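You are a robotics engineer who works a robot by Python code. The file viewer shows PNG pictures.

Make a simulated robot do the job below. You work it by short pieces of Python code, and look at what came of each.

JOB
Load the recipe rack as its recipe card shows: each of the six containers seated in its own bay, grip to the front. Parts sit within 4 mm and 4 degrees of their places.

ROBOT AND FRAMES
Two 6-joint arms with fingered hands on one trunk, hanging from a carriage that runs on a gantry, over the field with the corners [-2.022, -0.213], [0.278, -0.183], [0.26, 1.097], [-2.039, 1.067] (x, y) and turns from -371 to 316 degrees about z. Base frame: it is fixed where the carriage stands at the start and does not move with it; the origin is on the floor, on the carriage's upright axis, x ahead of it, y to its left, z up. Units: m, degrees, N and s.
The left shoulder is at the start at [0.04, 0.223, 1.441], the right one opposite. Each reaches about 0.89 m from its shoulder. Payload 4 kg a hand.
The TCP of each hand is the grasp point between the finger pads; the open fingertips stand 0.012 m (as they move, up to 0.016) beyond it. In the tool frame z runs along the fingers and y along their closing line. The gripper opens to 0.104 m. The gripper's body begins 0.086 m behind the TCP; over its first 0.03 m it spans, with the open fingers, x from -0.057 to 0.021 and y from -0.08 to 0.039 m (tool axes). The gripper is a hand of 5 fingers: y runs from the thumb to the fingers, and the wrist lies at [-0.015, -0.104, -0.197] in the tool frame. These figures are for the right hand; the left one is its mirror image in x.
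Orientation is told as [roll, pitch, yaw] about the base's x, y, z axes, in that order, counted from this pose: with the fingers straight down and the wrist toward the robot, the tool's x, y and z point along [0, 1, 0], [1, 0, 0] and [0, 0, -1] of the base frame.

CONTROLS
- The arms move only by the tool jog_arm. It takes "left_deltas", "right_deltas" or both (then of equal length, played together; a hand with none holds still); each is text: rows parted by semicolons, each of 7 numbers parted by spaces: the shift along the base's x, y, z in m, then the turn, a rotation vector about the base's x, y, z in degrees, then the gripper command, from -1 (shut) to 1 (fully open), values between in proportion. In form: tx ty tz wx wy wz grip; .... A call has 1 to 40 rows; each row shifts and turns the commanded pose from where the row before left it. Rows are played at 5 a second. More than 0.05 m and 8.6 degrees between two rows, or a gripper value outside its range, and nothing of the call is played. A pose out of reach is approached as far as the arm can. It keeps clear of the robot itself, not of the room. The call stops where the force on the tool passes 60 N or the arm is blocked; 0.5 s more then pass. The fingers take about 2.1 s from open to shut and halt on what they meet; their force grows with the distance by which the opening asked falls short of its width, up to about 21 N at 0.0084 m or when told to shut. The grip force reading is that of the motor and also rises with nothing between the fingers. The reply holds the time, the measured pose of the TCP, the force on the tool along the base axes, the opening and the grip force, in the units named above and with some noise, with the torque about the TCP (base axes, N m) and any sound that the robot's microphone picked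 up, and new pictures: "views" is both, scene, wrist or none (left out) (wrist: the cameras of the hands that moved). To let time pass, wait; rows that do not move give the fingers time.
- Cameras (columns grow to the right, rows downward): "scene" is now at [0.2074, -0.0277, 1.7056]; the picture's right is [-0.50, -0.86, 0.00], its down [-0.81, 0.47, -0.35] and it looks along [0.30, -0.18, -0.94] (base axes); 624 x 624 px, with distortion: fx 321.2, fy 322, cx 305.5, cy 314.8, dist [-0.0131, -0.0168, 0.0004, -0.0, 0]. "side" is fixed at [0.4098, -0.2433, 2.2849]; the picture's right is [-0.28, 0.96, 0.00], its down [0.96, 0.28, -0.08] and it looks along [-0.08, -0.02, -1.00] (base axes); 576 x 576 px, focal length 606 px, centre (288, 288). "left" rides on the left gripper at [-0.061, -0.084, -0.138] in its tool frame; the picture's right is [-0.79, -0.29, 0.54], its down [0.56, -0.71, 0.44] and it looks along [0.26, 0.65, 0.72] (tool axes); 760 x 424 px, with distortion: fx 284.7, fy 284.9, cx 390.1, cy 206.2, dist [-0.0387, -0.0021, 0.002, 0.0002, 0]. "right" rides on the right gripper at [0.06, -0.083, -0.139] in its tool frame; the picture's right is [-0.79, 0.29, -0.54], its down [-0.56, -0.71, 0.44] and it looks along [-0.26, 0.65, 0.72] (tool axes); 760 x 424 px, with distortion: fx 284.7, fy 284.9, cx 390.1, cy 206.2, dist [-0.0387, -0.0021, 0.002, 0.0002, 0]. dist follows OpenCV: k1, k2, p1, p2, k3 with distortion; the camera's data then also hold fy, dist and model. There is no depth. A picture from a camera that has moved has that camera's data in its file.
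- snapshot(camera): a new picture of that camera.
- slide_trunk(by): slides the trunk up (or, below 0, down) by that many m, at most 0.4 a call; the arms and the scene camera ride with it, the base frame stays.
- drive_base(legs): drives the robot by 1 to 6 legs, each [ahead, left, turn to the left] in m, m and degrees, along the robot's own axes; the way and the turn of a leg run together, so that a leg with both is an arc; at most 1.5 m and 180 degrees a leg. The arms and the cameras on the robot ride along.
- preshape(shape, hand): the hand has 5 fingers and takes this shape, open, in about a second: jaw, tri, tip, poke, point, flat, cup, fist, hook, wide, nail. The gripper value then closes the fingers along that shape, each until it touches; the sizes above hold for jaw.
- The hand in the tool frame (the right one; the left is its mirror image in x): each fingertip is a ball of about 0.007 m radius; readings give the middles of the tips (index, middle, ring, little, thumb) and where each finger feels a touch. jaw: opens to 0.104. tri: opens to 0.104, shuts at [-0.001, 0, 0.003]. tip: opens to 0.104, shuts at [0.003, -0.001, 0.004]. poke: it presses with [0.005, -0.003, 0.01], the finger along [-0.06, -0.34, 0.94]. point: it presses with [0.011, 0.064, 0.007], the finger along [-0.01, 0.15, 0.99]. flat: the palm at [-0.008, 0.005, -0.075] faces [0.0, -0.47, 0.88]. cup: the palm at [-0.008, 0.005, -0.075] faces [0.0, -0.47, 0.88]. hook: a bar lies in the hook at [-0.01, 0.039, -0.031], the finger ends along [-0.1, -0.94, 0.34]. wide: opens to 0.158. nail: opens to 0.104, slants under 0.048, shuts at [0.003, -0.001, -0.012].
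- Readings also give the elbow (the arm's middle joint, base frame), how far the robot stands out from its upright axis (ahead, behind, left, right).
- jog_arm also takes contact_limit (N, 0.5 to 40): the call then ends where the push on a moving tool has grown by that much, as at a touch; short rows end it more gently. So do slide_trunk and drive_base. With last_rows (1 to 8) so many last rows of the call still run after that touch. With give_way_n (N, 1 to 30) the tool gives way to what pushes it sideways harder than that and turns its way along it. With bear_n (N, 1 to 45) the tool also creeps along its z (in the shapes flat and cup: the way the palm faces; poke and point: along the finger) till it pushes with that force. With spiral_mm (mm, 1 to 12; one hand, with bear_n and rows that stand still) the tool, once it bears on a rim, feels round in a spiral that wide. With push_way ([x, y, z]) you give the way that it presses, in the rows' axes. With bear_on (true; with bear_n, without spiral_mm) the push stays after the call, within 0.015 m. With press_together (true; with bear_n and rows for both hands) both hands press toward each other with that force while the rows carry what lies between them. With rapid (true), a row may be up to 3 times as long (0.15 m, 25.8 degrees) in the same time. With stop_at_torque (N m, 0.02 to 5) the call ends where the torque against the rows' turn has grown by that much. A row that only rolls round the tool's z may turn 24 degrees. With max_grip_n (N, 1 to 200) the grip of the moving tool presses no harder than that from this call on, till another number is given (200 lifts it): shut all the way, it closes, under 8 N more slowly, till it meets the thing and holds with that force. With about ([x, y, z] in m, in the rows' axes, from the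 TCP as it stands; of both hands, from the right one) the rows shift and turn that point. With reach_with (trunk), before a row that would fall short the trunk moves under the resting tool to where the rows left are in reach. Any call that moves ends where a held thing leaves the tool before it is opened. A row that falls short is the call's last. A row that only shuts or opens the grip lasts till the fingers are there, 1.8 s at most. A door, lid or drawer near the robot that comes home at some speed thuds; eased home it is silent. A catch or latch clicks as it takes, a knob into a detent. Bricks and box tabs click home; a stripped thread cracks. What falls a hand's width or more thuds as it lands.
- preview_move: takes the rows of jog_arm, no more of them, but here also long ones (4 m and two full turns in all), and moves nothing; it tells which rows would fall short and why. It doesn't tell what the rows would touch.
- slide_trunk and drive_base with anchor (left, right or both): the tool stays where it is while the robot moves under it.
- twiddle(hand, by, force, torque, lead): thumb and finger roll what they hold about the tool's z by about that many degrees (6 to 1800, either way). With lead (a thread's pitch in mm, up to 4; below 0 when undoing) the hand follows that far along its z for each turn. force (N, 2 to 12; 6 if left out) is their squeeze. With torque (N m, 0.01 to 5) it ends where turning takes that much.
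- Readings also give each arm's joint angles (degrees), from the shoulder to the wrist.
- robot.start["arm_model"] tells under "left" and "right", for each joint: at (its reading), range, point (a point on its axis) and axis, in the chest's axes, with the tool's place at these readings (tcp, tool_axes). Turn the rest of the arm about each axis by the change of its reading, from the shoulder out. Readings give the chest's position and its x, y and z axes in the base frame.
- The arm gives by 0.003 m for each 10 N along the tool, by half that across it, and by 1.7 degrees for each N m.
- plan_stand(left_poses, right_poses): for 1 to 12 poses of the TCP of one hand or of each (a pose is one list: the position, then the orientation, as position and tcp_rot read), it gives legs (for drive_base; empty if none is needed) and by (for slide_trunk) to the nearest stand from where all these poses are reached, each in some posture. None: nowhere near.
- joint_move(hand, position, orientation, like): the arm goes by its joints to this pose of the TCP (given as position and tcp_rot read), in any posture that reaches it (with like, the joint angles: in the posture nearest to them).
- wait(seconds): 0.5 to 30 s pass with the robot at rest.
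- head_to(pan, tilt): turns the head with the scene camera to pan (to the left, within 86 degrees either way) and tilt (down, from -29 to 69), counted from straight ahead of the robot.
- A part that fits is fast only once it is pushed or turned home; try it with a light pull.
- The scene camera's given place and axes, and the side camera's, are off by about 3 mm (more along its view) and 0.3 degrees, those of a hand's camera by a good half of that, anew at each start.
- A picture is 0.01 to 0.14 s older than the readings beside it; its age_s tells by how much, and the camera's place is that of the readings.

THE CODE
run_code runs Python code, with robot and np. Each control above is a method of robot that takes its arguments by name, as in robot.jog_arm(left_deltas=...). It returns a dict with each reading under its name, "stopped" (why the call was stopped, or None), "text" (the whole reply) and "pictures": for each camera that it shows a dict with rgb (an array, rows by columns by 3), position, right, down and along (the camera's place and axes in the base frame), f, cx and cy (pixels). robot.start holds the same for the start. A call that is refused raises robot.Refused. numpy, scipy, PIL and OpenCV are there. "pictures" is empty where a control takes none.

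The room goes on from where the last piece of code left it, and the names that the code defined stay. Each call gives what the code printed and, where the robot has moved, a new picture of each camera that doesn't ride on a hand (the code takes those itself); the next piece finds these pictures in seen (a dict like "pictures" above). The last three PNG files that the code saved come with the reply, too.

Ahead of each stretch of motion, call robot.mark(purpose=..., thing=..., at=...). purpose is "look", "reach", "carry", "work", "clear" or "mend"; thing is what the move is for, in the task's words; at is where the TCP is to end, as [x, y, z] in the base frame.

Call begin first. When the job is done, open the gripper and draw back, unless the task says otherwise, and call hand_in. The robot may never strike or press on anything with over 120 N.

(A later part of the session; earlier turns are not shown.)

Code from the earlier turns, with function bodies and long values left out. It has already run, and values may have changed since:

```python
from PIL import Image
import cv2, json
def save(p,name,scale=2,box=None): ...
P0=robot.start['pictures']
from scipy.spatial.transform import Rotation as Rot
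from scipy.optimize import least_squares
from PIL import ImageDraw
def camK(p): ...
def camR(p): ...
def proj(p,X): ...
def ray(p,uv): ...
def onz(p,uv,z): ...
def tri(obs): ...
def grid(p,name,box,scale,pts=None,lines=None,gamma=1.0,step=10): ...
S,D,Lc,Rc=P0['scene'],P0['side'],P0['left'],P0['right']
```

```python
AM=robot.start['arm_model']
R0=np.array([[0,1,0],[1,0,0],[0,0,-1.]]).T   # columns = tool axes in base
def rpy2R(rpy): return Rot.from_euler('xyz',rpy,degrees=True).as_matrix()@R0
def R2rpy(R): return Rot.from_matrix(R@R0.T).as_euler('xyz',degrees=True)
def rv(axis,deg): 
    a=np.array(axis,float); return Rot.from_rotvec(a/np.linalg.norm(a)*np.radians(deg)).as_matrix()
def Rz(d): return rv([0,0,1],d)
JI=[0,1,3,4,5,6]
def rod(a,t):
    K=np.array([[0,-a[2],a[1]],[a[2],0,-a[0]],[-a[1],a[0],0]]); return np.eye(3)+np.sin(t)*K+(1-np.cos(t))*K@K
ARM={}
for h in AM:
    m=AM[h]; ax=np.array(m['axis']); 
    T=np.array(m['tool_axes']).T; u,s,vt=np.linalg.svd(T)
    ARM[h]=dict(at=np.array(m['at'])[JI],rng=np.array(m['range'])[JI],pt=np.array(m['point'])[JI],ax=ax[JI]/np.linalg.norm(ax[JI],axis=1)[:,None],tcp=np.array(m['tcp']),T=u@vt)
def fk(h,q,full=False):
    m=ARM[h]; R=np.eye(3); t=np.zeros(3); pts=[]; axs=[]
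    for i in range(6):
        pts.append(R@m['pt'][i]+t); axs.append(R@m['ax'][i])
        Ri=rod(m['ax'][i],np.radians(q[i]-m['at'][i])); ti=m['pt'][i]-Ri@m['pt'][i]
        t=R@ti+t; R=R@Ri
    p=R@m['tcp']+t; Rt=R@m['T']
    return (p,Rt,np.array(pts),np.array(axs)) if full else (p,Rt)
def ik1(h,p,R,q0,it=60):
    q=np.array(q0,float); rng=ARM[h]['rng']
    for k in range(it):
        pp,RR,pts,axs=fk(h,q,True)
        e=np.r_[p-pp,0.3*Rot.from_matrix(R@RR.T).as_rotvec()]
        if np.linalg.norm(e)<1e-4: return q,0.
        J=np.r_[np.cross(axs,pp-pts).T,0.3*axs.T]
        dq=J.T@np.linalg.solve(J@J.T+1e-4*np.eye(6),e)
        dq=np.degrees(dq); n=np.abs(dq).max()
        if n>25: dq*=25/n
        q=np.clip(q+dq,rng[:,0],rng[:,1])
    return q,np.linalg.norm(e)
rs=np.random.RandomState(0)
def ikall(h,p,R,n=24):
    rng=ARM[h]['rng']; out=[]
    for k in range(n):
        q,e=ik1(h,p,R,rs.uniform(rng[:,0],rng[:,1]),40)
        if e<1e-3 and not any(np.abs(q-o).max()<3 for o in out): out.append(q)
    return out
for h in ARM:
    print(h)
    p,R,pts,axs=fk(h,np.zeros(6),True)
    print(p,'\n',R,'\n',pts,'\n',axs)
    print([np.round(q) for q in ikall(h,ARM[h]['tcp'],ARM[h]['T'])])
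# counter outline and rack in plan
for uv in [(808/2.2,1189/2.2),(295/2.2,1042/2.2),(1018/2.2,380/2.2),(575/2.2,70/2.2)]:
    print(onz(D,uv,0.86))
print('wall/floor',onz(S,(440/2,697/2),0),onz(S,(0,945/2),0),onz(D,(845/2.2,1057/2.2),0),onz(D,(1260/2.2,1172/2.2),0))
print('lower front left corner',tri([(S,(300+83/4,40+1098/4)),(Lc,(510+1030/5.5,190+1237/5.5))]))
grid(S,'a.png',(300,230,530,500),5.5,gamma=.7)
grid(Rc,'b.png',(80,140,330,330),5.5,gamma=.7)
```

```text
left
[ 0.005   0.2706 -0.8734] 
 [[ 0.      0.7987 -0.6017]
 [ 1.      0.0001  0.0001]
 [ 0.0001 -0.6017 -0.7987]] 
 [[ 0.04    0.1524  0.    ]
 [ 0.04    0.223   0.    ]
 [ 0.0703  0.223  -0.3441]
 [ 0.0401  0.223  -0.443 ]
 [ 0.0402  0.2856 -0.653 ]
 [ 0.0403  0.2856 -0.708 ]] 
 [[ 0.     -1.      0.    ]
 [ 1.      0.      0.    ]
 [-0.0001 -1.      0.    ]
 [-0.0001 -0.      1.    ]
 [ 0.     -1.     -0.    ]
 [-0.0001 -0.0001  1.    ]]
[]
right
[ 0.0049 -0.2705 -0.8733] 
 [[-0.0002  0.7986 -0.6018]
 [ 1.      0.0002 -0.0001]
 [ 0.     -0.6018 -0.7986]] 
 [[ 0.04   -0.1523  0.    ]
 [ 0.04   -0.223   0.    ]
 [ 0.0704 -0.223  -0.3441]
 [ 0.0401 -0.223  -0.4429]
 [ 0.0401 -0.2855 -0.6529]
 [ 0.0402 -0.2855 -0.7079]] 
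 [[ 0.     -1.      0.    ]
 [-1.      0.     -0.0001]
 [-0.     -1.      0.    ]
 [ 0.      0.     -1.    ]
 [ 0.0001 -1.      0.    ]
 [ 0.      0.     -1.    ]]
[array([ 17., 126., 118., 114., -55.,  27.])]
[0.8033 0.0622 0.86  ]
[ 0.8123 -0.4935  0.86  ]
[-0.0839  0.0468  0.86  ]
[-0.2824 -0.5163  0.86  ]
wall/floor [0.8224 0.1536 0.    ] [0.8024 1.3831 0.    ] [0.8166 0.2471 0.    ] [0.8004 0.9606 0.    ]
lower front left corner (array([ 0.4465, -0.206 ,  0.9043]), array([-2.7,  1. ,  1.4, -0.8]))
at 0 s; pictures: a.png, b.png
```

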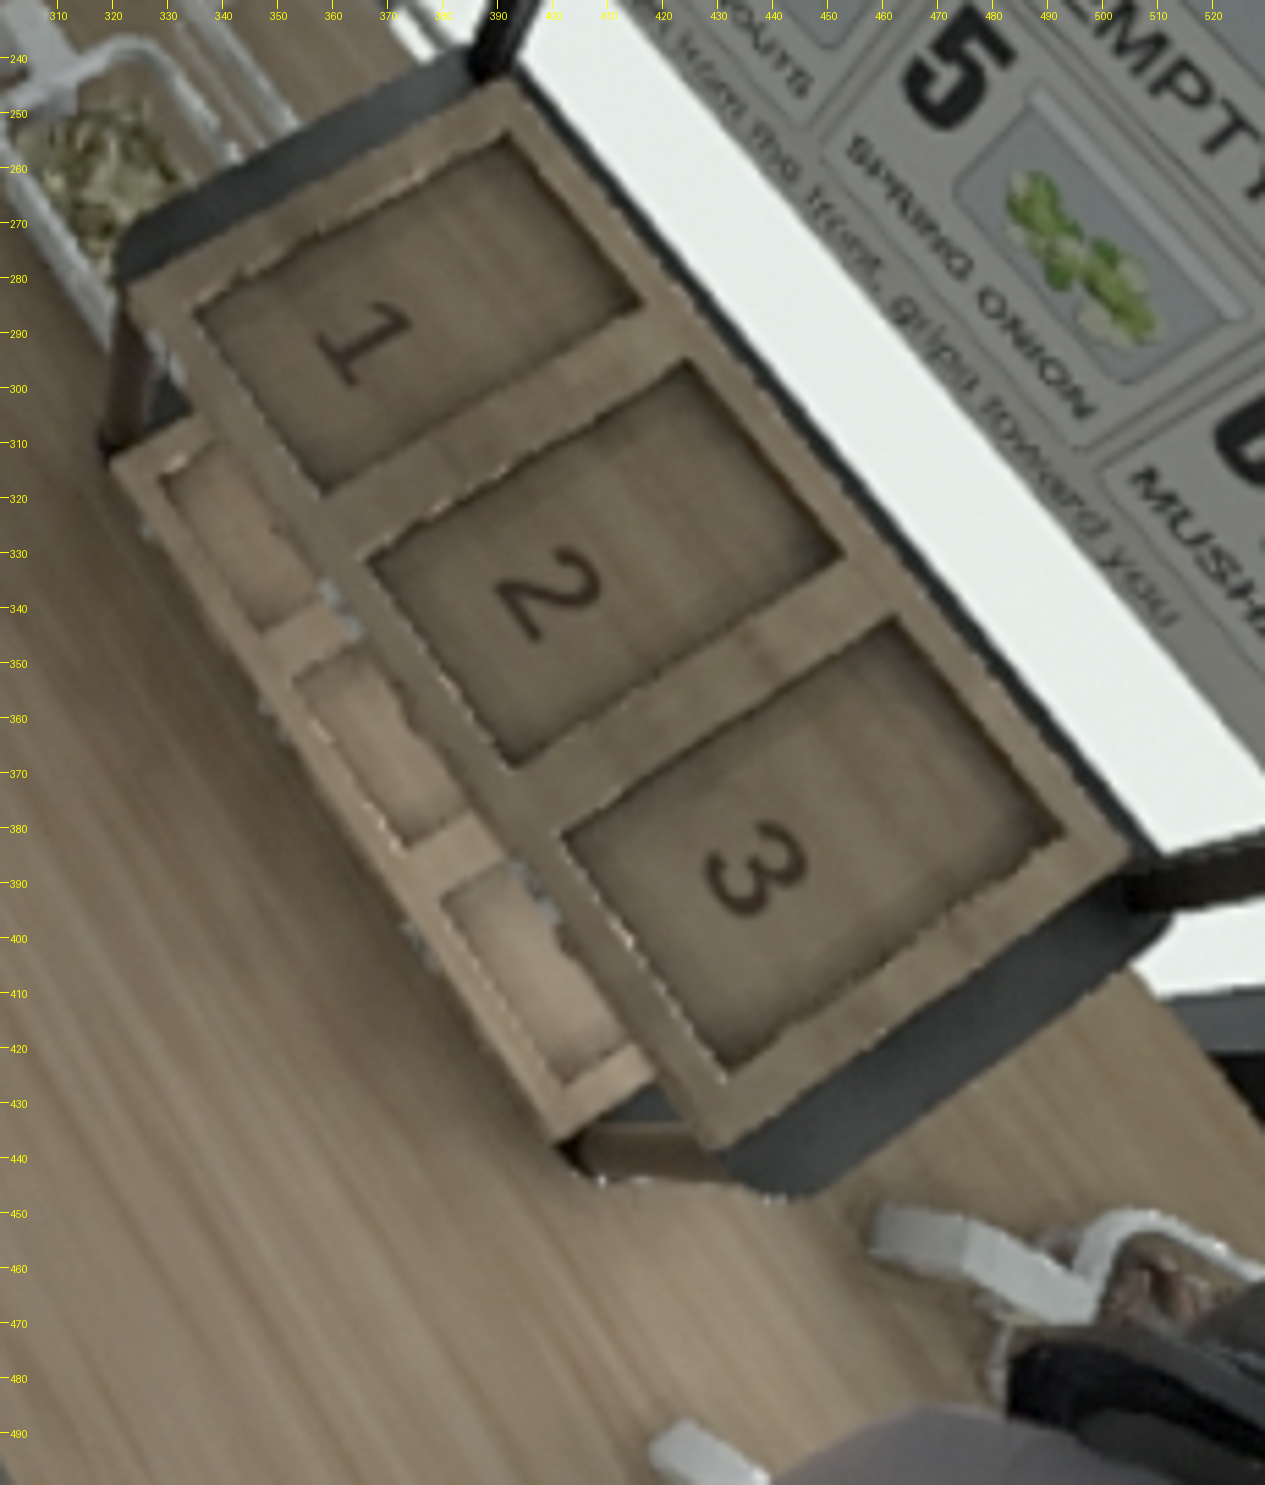

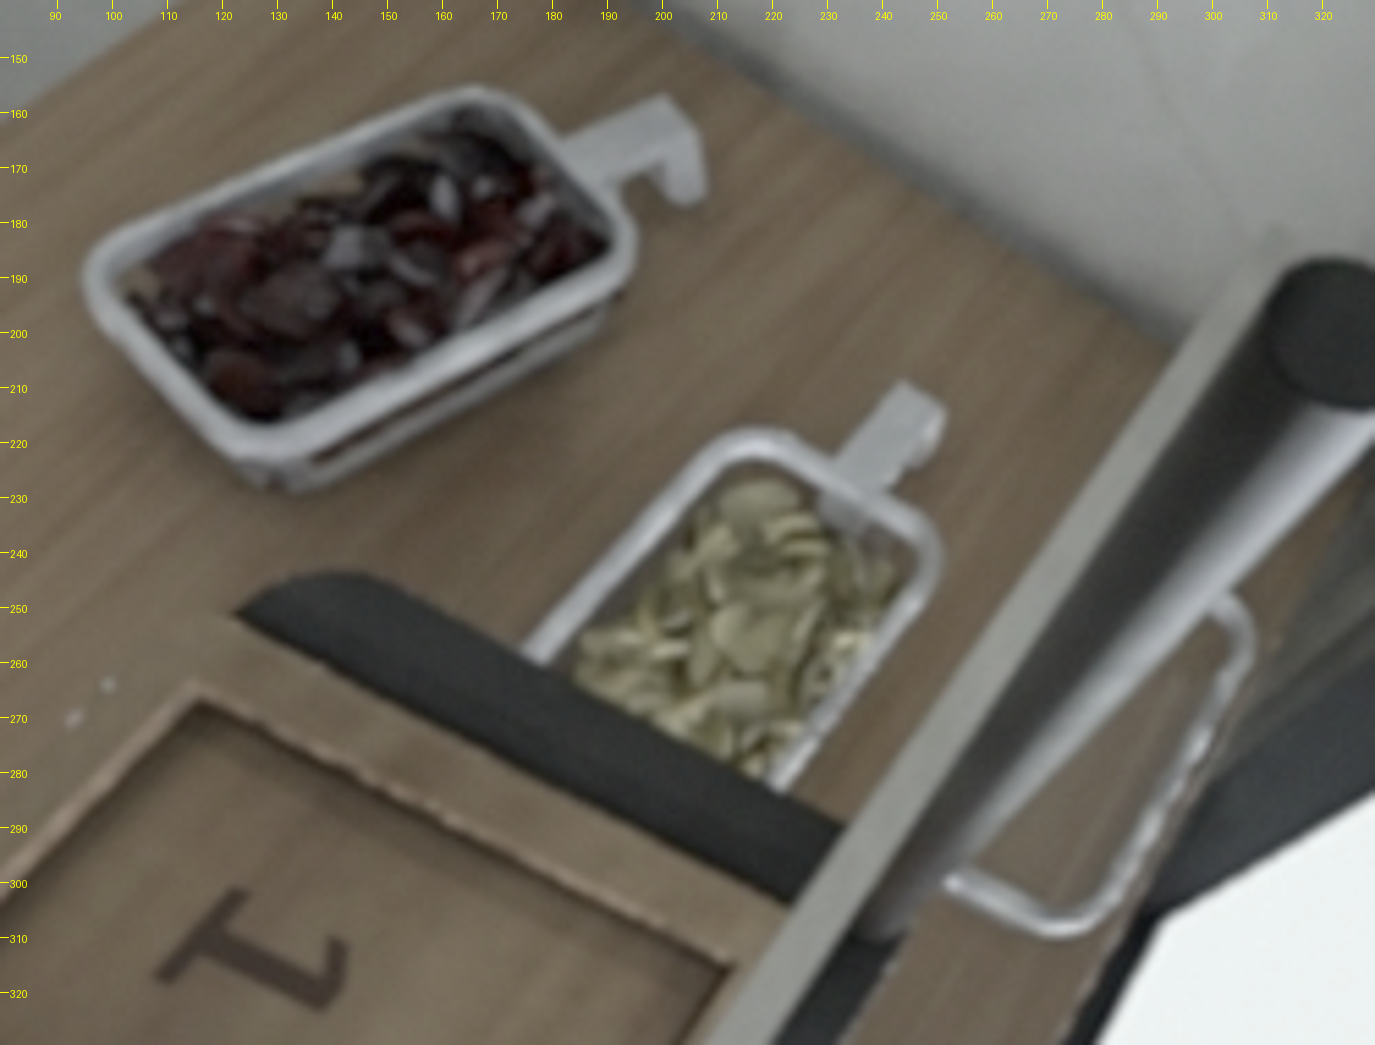

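```python
# vertical edges of the window frame: intersect the vertical planes seen from two cameras
def vplane(p,a,b):
    n=np.cross(ray(p,a),ray(p,b)); n/=np.linalg.norm(n); return n,n@p['position']
def vedge(obs):
    A=[];b=[]
    for p,a,c in obs:
        n,d=vplane(p,a,c); A.append(n[:2]); b.append(d-n[2]*1.2)
    return np.linalg.lstsq(np.array(A),np.array(b),rcond=None)[0]
print('window edge',vedge([(S,(893/2,0),(748/2,440/2)),(D,(0,985/2.2),(338/2.2,855/2.2)),(Rc,(530/1.8,547/1.8),(780/1.8,402/1.8))]))
print('frame inner',vedge([(S,(800/2,0),(715/2,410/2)),(D,(0,1128/2.2),(322/2.2,932/2.2))]))
print('mid post',vedge([(S,(1030/2,822/2),(1245/2,795/2)),(D,(466/2.2,0),(520/2.2,238/2.2))]))
def body_pts(st):
    pts=[]
    for h in ARM:
        q=np.array(st[h+'_joint angles'])[JI]; p,R,P,A=fk(h,q,True)
        pts+= [P[2],P[3],P[4],P[5],p+R@[0,.07,0],p+R@[0,-.07,0],p+R@[.06,0,0],p+R@[-.06,0,0]]
    return np.array(pts)
def twist_for(dx,dy,deg):
    t=np.radians(deg)
    if abs(t)<1e-6: return np.array([dx,dy])
    V=np.array([[np.sin(t),-(1-np.cos(t))],[1-np.cos(t),np.sin(t)]])/t
    return np.linalg.solve(V,[dx,dy])
def twist_path(v,deg,n=10):
    out=[]
    for s in np.linspace(0,1,n+1):
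        t=np.radians(deg)*s
        V=np.eye(2) if abs(t)<1e-9 else np.array([[np.sin(t),-(1-np.cos(t))],[1-np.cos(t),np.sin(t)]])/t
        out.append(np.r_[V@np.array(v)*s,np.degrees(t)])
    return out
bp=body_pts(robot.start)
for tgt in [(0.05,0.45),(0.1,0.5)]:
    v=twist_for(*tgt,-90); print(tgt,v)
    for x,y,a in twist_path(v,-90):
        W=bp@Rz(a).T+[x,y,0]; print(np.round([x,y,a],2),W[:,0].max().round(3),W[:,1].min().round(3))
```

```text
window edge [ 0.6894 -0.5995]
frame inner [ 0.8974 -0.684 ]
mid post [ 0.0032 -0.4715]
(0.05, 0.45) [-0.3142  0.3927]
[-0.  0. -0.] 0.706 -0.507
[-0.03  0.04 -9.  ] 0.661 -0.527
[ -0.05   0.09 -18.  ] 0.606 -0.529
[ -0.06   0.14 -27.  ] 0.542 -0.513
[ -0.07   0.19 -36.  ] 0.471 -0.48
[ -0.07   0.24 -45.  ] 0.395 -0.437
[ -0.06   0.28 -54.  ] 0.323 -0.385
[ -0.04   0.33 -63.  ] 0.255 -0.32
[ -0.02   0.38 -72.  ] 0.188 -0.311
[  0.01   0.42 -81.  ] 0.16 -0.289
[  0.05   0.45 -90.  ] 0.141 -0.256
(0.1, 0.5) [-0.3142  0.4712]
[-0.  0. -0.] 0.706 -0.507
[-0.03  0.05 -9.  ] 0.662 -0.519
[ -0.05   0.1  -18.  ] 0.608 -0.514
[ -0.06   0.16 -27.  ] 0.548 -0.49
[ -0.06   0.21 -36.  ] 0.481 -0.45
[ -0.05   0.27 -45.  ] 0.41 -0.401
[ -0.04   0.33 -54.  ] 0.343 -0.345
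[ -0.01   0.38 -63.  ] 0.283 -0.275
[  0.02   0.42 -72.  ] 0.223 -0.263
[  0.06   0.47 -81.  ] 0.202 -0.24
[  0.1   0.5 -90. ] 0.191 -0.206
at 0 s; pictures: none, as the robot has not moved
```

```python
def snap(cam,n=4):
    ps=[robot.snapshot(camera=cam)['pictures'][cam] for i in range(n)]
    p=dict(ps[-1]); p['rgb']=np.mean([q['rgb'].astype(float) for q in ps],axis=0).round().astype(np.uint8)
    for k in ('position','right','down','along'): p[k]=np.mean([q[k] for q in ps],axis=0)
    return p
V0={c:snap(c) for c in ('scene','side','left','right')}
robot.mark(purpose='reach',thing='recipe rack, stand at its front',at=[0.05,-0.136,1.54])
r=robot.slide_trunk(by=0.06); print(r['stopped'],r['left_position'],r['right_position'])
r=robot.drive_base(legs=[[-0.314,0.471,-90]]); print(r['text'])
r=robot.head_to(pan=0,tilt=52); print(r['text'])
```

```text
None [0.6345, -0.0512, 1.5398] [0.433, -0.4465, 1.54]
t: 5.9
left_position: [0.6153, -0.0765, 1.5402]
left_tcp_rot: [0.1, 0.0, -4.2]
left_contact_force: [-0.8, 0.3, 0.1]
left_wrist_torque: [0.0, -0.03, -0.01]
left_opening: 0.1039
left_grip_force: 0.0
left_shape: jaw
left_fingertips: [[-0.0114, 0.0586, 0.003], [0.0099, 0.0589, 0.0038], [0.0305, 0.0592, 0.0002], [0.0549, 0.0552, -0.0175], [0.0004, -0.0585, 0.0025]]
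left_joint angles: [84.7, -22.7, 0.0, 62.2, 163.7, 111.3, -168.9]
left_elbow: [0.3509, 0.0842, 1.5021]
right_position: [0.3917, -0.4475, 1.5409]
right_tcp_rot: [-0.4, 0.0, -4.3]
right_contact_force: [0.9, -0.1, 0.5]
right_wrist_torque: [0.0, -0.01, -0.01]
right_opening: 0.1036
right_grip_force: 0.0
right_shape: jaw
right_fingertips: [[0.011, 0.0577, 0.0027], [-0.01, 0.0592, 0.0038], [-0.0311, 0.0594, -0.0001], [-0.0548, 0.0549, -0.0179], [0.0003, -0.0594, 0.0013]]
right_joint angles: [14.3, 130.1, 0.0, 118.0, 115.5, -51.9, 27.4]
right_elbow: [-0.0344, -0.4616, 1.7241]
the right forearm leant on something, up to 32 N
trunk travel left (down, up): [-0.674, 0.126]
robot x, y, heading: [-0.0126, 0.0218, -4.5]
stands out: [0.711, 0.094, 0.296, 0.566]
chest position: [-0.0144, 0.0221, 1.5004]
chest axes: [[0.9973, -0.0729, 0.0], [0.0729, 0.9973, 0.0], [0.0, 0.0, 1.0]]
head pan, tilt: [-30.3, 69.6]
hardest press of base, trunk or arm so far: 32 N
stops so far: 1
stopped in leg 1: the robot was blocked (no touch is felt); the commanded pose is now the measured one
t: 7.2
left_position: [0.6154, -0.0762, 1.54]
left_tcp_rot: [0.0, 0.0, -4.2]
left_contact_force: [0.1, 0.6, 0.2]
left_wrist_torque: [-0.01, 0.0, 0.02]
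left_opening: 0.1039
left_grip_force: 0.0
left_shape: jaw
left_fingertips: [[-0.0114, 0.0586, 0.003], [0.0099, 0.0589, 0.0038], [0.0305, 0.0592, 0.0002], [0.0549, 0.0552, -0.0175], [0.0004, -0.0585, 0.0025]]
left_joint angles: [84.7, -22.7, 0.0, 62.2, 163.7, 111.3, -168.9]
left_elbow: [0.3486, 0.085, 1.5031]
right_position: [0.3919, -0.4474, 1.541]
right_tcp_rot: [-0.3, 0.0, -4.3]
right_contact_force: [0.0, -0.8, 0.1]
right_wrist_torque: [0.02, 0.0, 0.0]
right_opening: 0.1036
right_grip_force: 0.2
right_shape: jaw
right_fingertips: [[0.011, 0.0577, 0.0027], [-0.01, 0.0592, 0.0038], [-0.0311, 0.0594, -0.0001], [-0.0548, 0.0549, -0.0179], [0.0003, -0.0594, 0.0013]]
right_joint angles: [14.4, 130.0, 0.0, 118.0, 115.4, -52.0, 27.4]
right_elbow: [-0.0334, -0.4671, 1.7217]
trunk travel left (down, up): [-0.674, 0.126]
robot x, y, heading: [-0.0125, 0.0219, -4.5]
stands out: [0.711, 0.094, 0.296, 0.566]
chest position: [-0.0143, 0.0222, 1.5004]
chest axes: [[0.9974, -0.0727, 0.0], [0.0727, 0.9974, 0.0], [0.0, 0.0, 1.0]]
head pan, tilt: [0.0, 52.1]
hardest press of base, trunk or arm so far: 32 N
stops so far: 1
at 7 s; hardest press of base, trunk or arm so far: 32 N; pictures: scene, side
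```

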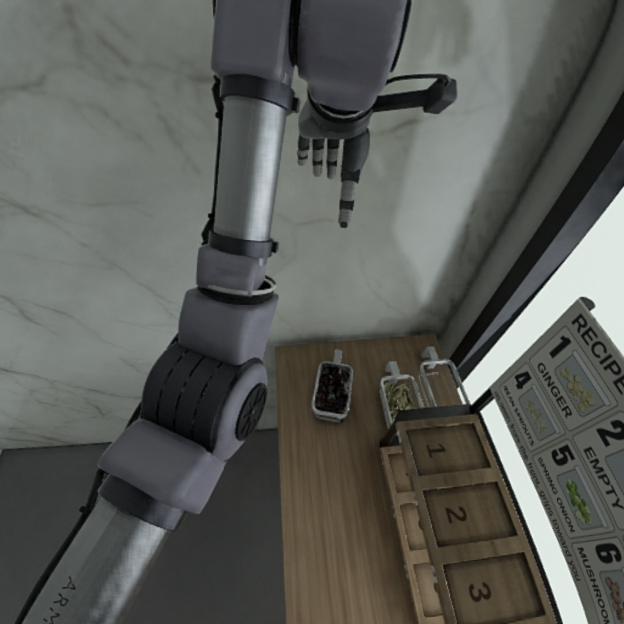

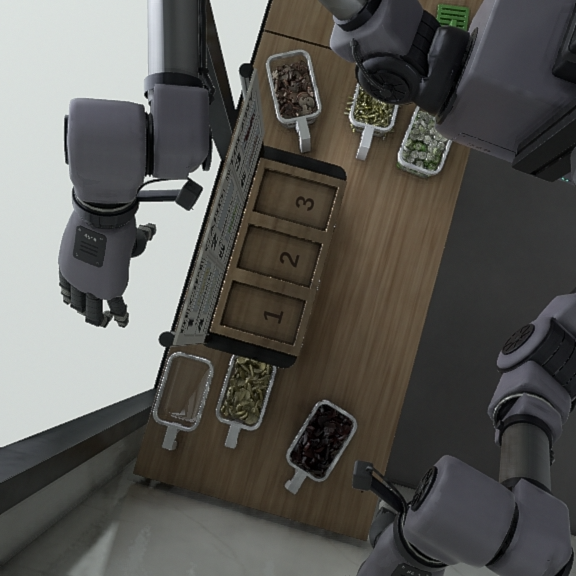

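```python
V1={c:snap(c) for c in ('scene','side','left','right')}
def azim(p,uv):
    v=ray(p,uv); return v[:2]/np.linalg.norm(v[:2])
grid(V0['side'],'a.png',(150,0,300,200),6,gamma=.6)
grid(V0['scene'],'b.png',(490,370,624,480),8,gamma=.6)
for uv in [(187,30),(198,100),(215,150),(210,0),(225,55),(237,108)]:
    print('side',uv,azim(V0['side'],uv),[onz(V0['side'],uv,z).round(2) for z in (0.9,1.3)])
for uv in [(515,411),(622,397),(522,422),(555,418),(532,437)]:
    print('scene',uv,azim(V0['scene'],uv),[onz(V0['scene'],uv,z).round(2) for z in (0.9,1.3)])
print(V1['scene']['position'])
```

```text
side (187, 30) [-0.821  -0.5709] [array([-0.22, -0.68,  0.9 ]), array([-0.04, -0.55,  1.3 ])]
side (198, 100) [-0.7943 -0.6076] [array([-0.06, -0.6 ,  0.9 ]), array([ 0.07, -0.5 ,  1.3 ])]
side (215, 150) [-0.7885 -0.6151] [array([ 0.04, -0.53,  0.9 ]), array([ 0.15, -0.45,  1.3 ])]
side (210, 0) [-0.8694 -0.4941] [array([-0.3 , -0.65,  0.9 ]), array([-0.1 , -0.53,  1.3 ])]
side (225, 55) [-0.8732 -0.4874] [array([-0.18, -0.57,  0.9 ]), array([-0.01, -0.48,  1.3 ])]
side (237, 108) [-0.8735 -0.4869] [array([-0.07, -0.51,  0.9 ]), array([ 0.07, -0.43,  1.3 ])]
scene (515, 411) [-0.4159 -0.9094] [array([-0.01, -0.49,  0.9 ]), array([ 0.1 , -0.26,  1.3 ])]
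scene (622, 397) [-0.4166 -0.9091] [array([-0.13, -0.76,  0.9 ]), array([ 0.04, -0.4 ,  1.3 ])]
scene (522, 422) [-0.462  -0.8869] [array([-0.03, -0.49,  0.9 ]), array([ 0.09, -0.26,  1.3 ])]
scene (555, 418) [-0.4565 -0.8897] [array([-0.07, -0.57,  0.9 ]), array([ 0.07, -0.3 ,  1.3 ])]
scene (532, 437) [-0.5189 -0.8549] [array([-0.07, -0.49,  0.9 ]), array([ 0.07, -0.26,  1.3 ])]
[0.2206 0.0041 1.7852]
at 7 s; hardest press of base, trunk or arm so far: 32 N; pictures: a.png, b.png
```

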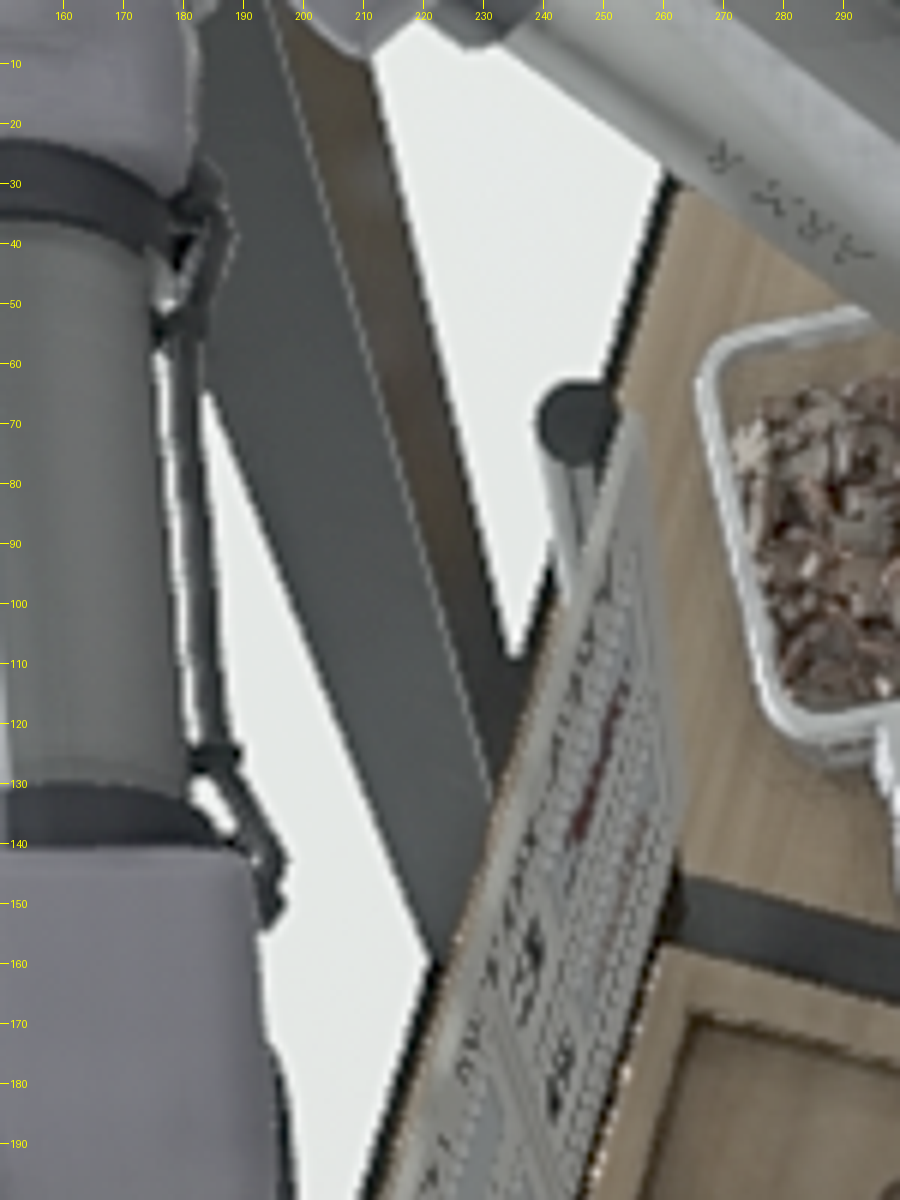

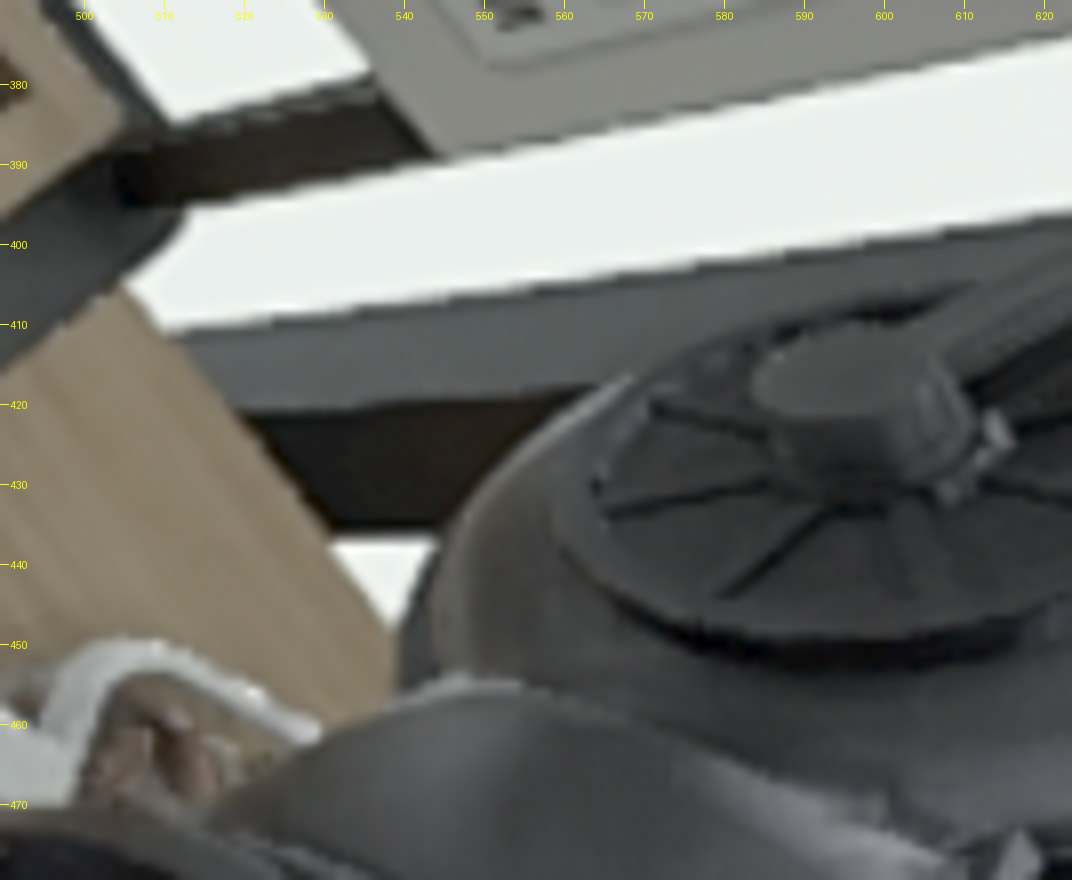

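```python
ST=r
def base_pose(st): 
    b=st['robot x, y, heading']; return np.array([b[0],b[1],b[2]])
def leg_to(b0,b1):
    d=Rz(-b0[2])[:2,:2]@(np.array(b1[:2])-b0[:2]); dth=b1[2]-b0[2]
    v=twist_for(d[0],d[1],dth); return [float(v[0]),float(v[1]),float(dth)]
b0=base_pose(ST); b1=np.array([0.04,0.30,b0[2]]); b2=np.array([0.10,0.50,-90])
legs=[leg_to(b0,b1),leg_to(b1,b2)]; print(legs)
robot.mark(purpose='mend',thing='recipe rack, stand at its front, away from the window post',at=[0.05,-0.136,1.54])
r=robot.drive_base(legs=legs); print(r['text']); ST=r
```

```text
[[0.03051868549907554, 0.2813618130368947, 0.0], [-0.11666370450291913, 0.19765507099048726, -85.5]]
t: 12.8
left_position: [0.0611, -0.1379, 1.5405]
left_tcp_rot: [0.1, 0.1, -88.1]
left_contact_force: [0.9, -0.2, 0.3]
left_wrist_torque: [0.01, -0.04, 0.02]
left_opening: 0.1039
left_grip_force: 0.0
left_shape: jaw
left_fingertips: [[-0.0114, 0.0586, 0.003], [0.0099, 0.0589, 0.0038], [0.0305, 0.0592, 0.0002], [0.0549, 0.0552, -0.0175], [0.0004, -0.0585, 0.0025]]
left_joint angles: [84.7, -22.7, 0.0, 62.2, 163.7, 111.3, -168.9]
left_elbow: [0.196, 0.1423, 1.5023]
right_position: [-0.3313, 0.0453, 1.54]
right_tcp_rot: [-0.3, 0.0, -88.3]
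right_contact_force: [0.5, 0.1, -0.2]
right_wrist_torque: [0.01, 0.02, 0.02]
right_opening: 0.1037
right_grip_force: 0.0
right_shape: jaw
right_fingertips: [[0.011, 0.0577, 0.0027], [-0.01, 0.0592, 0.0038], [-0.0311, 0.0594, -0.0001], [-0.0548, 0.0549, -0.0179], [0.0003, -0.0594, 0.0013]]
right_joint angles: [14.4, 129.9, 0.0, 118.0, 115.4, -52.0, 27.5]
right_elbow: [-0.3945, 0.4696, 1.7228]
trunk travel left (down, up): [-0.674, 0.126]
robot x, y, heading: [0.0938, 0.4981, -88.1]
stands out: [0.711, 0.094, 0.296, 0.566]
chest position: [0.0918, 0.4971, 1.5008]
chest axes: [[0.032, -0.9995, 0.0], [0.9995, 0.032, 0.0], [0.0, 0.0, 1.0]]
head pan, tilt: [0.0, 52.1]
hardest press of base, trunk or arm so far: 32 N
stops so far: 1
at 13 s; hardest press of base, trunk or arm so far: 32 N; pictures: scene, side
```

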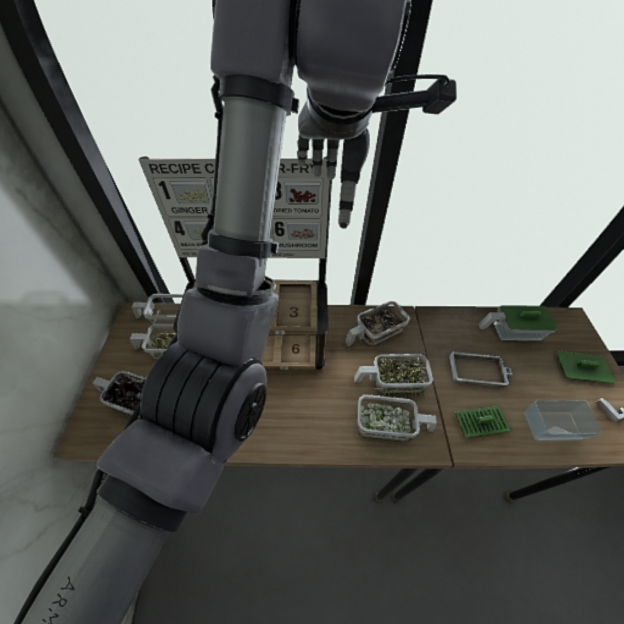

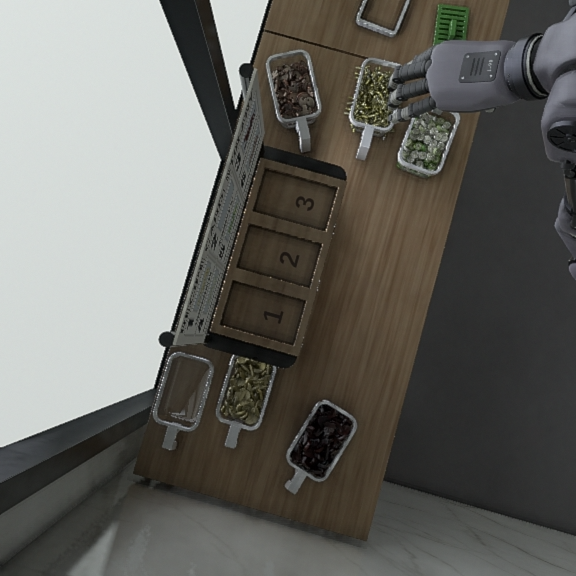

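```python
V2={c:snap(c,6) for c in ('scene','side','left','right')}
grid(V2['scene'],'a.png',(250,270,624,470),4.2,gamma=.75)
grid(V2['left'],'b.png',(0,0,760,424),2,gamma=.75,step=50)
grid(V2['right'],'c.png',(0,0,760,424),2,gamma=.75,step=50)
for c in V2: print(c,V2[c]['position'])
```

```text
scene [0.0998 0.2628 1.7852]
side [ 0.4098 -0.2433  2.2849]
left [-0.0027 -0.056   1.6778]
right [-0.2728  0.1314  1.6767]
at 13 s; hardest press of base, trunk or arm so far: 32 N; pictures: a.png, b.png, c.png
```

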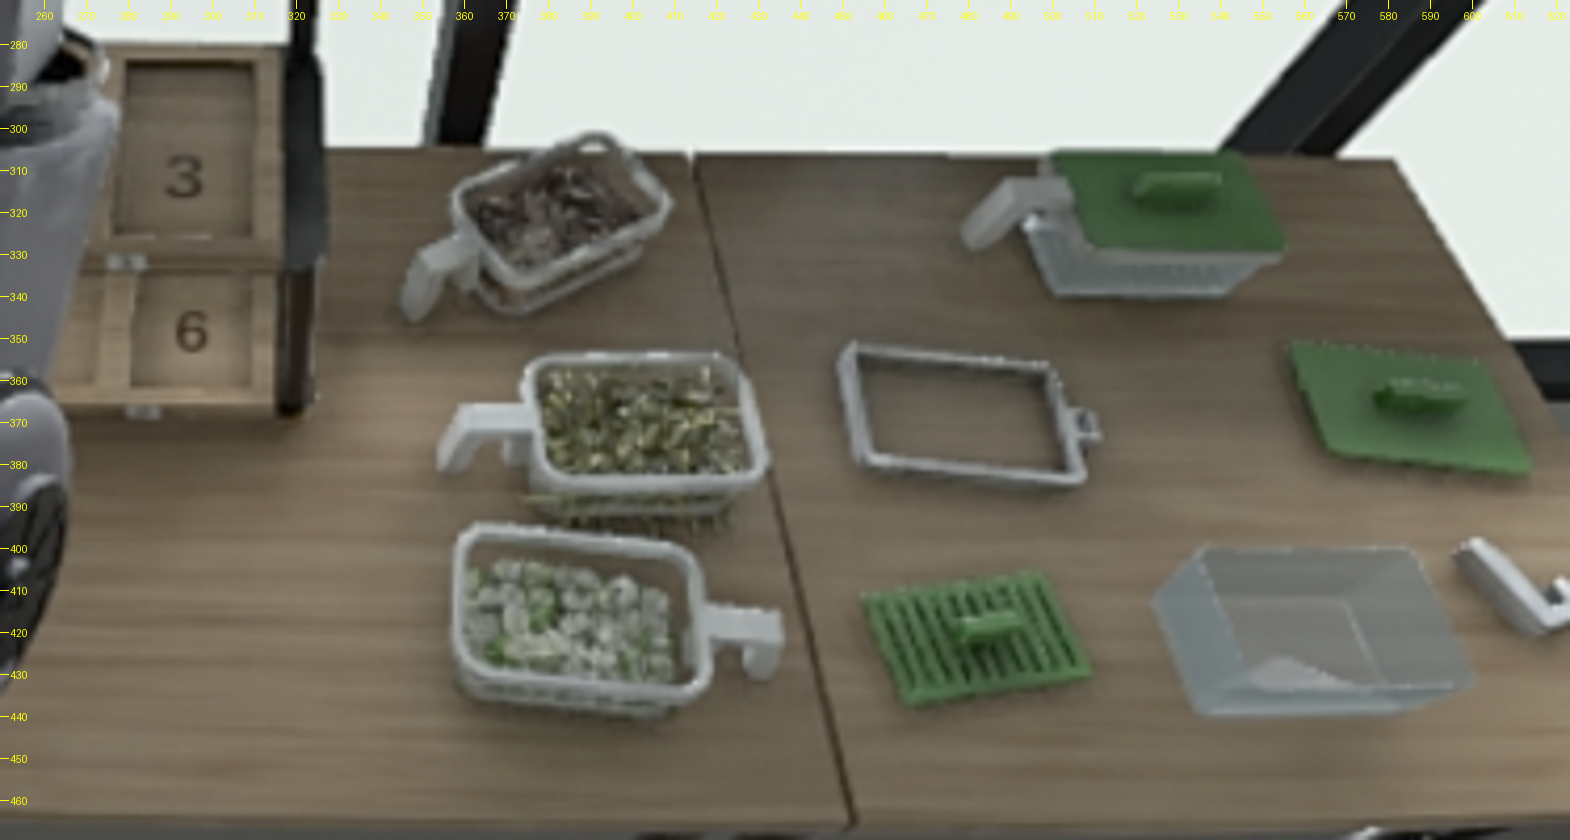

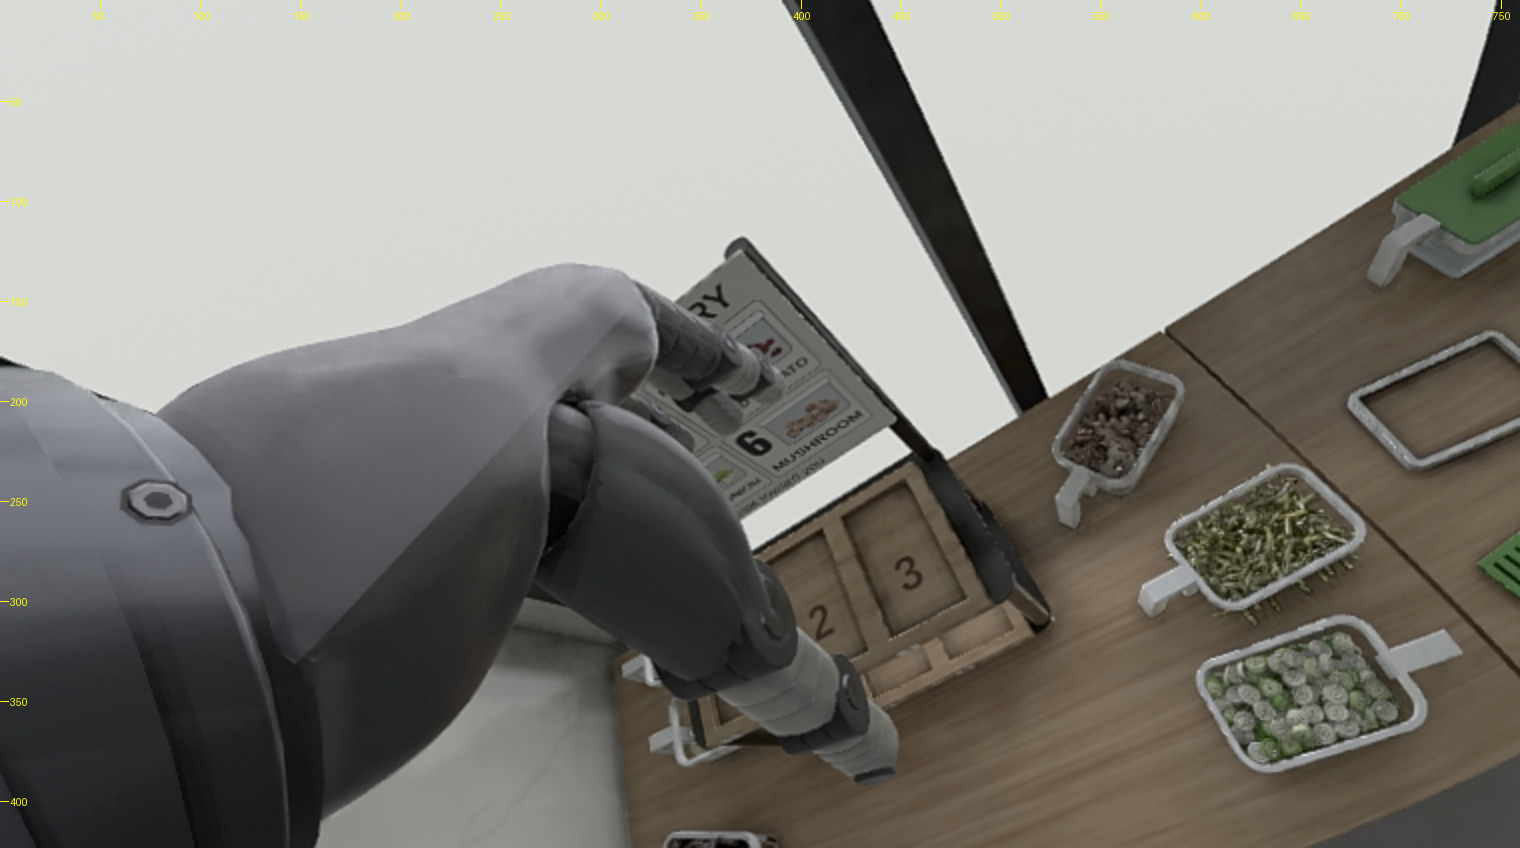

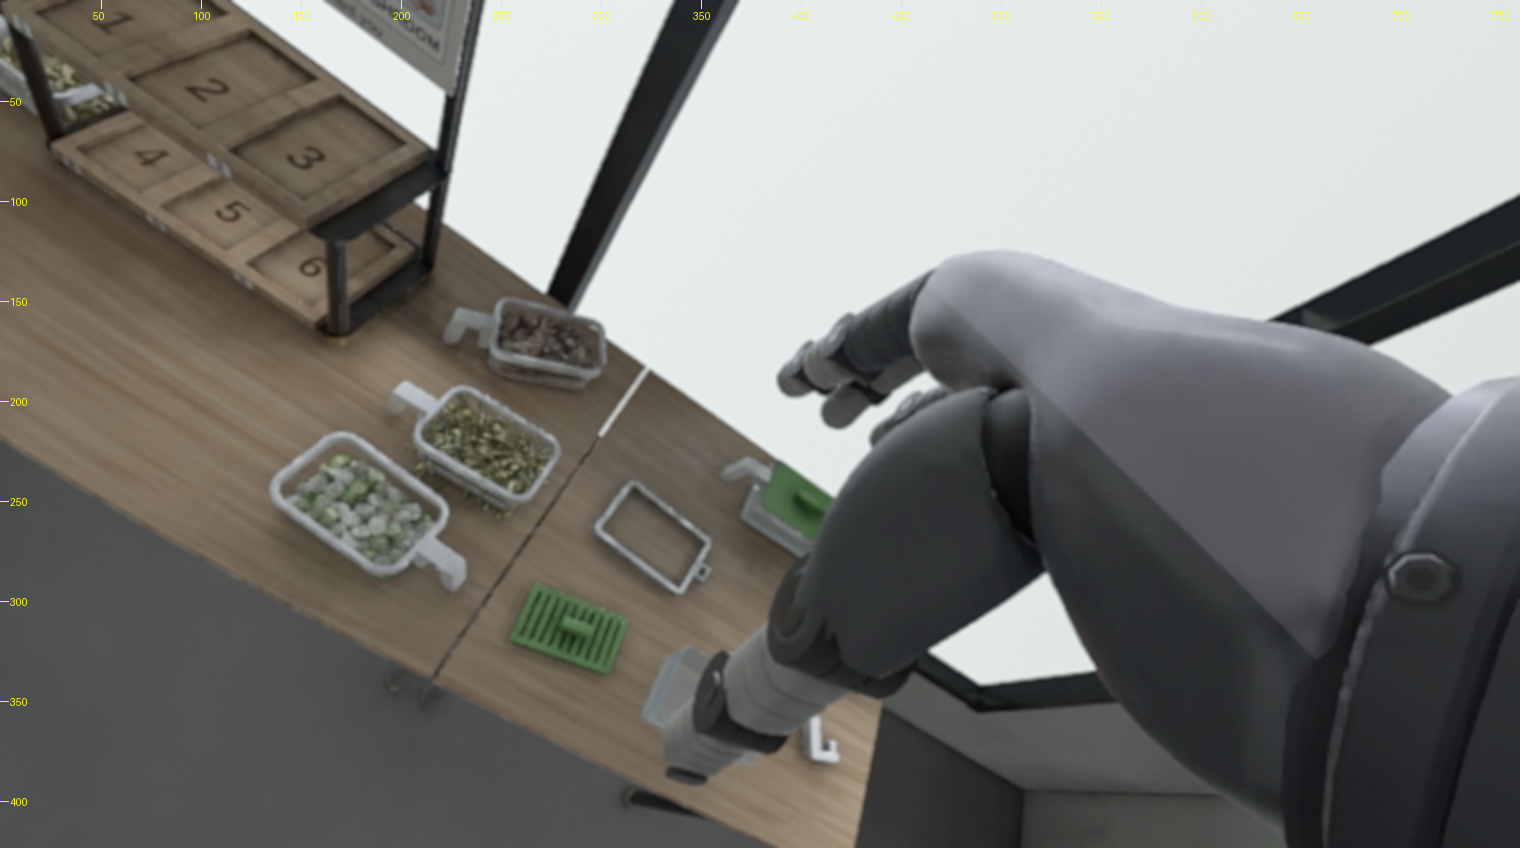

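```python
grid(V2['left'],'a.png',(515,170,745,395),6,gamma=.75)
grid(V2['right'],'b.png',(120,130,320,305),7,gamma=.75)
grid(V2['side'],'c.png',(255,40,475,190),6.5,gamma=.75)
```

```text
at 13 s; hardest press of base, trunk or arm so far: 32 N; pictures: a.png, b.png, c.png
```

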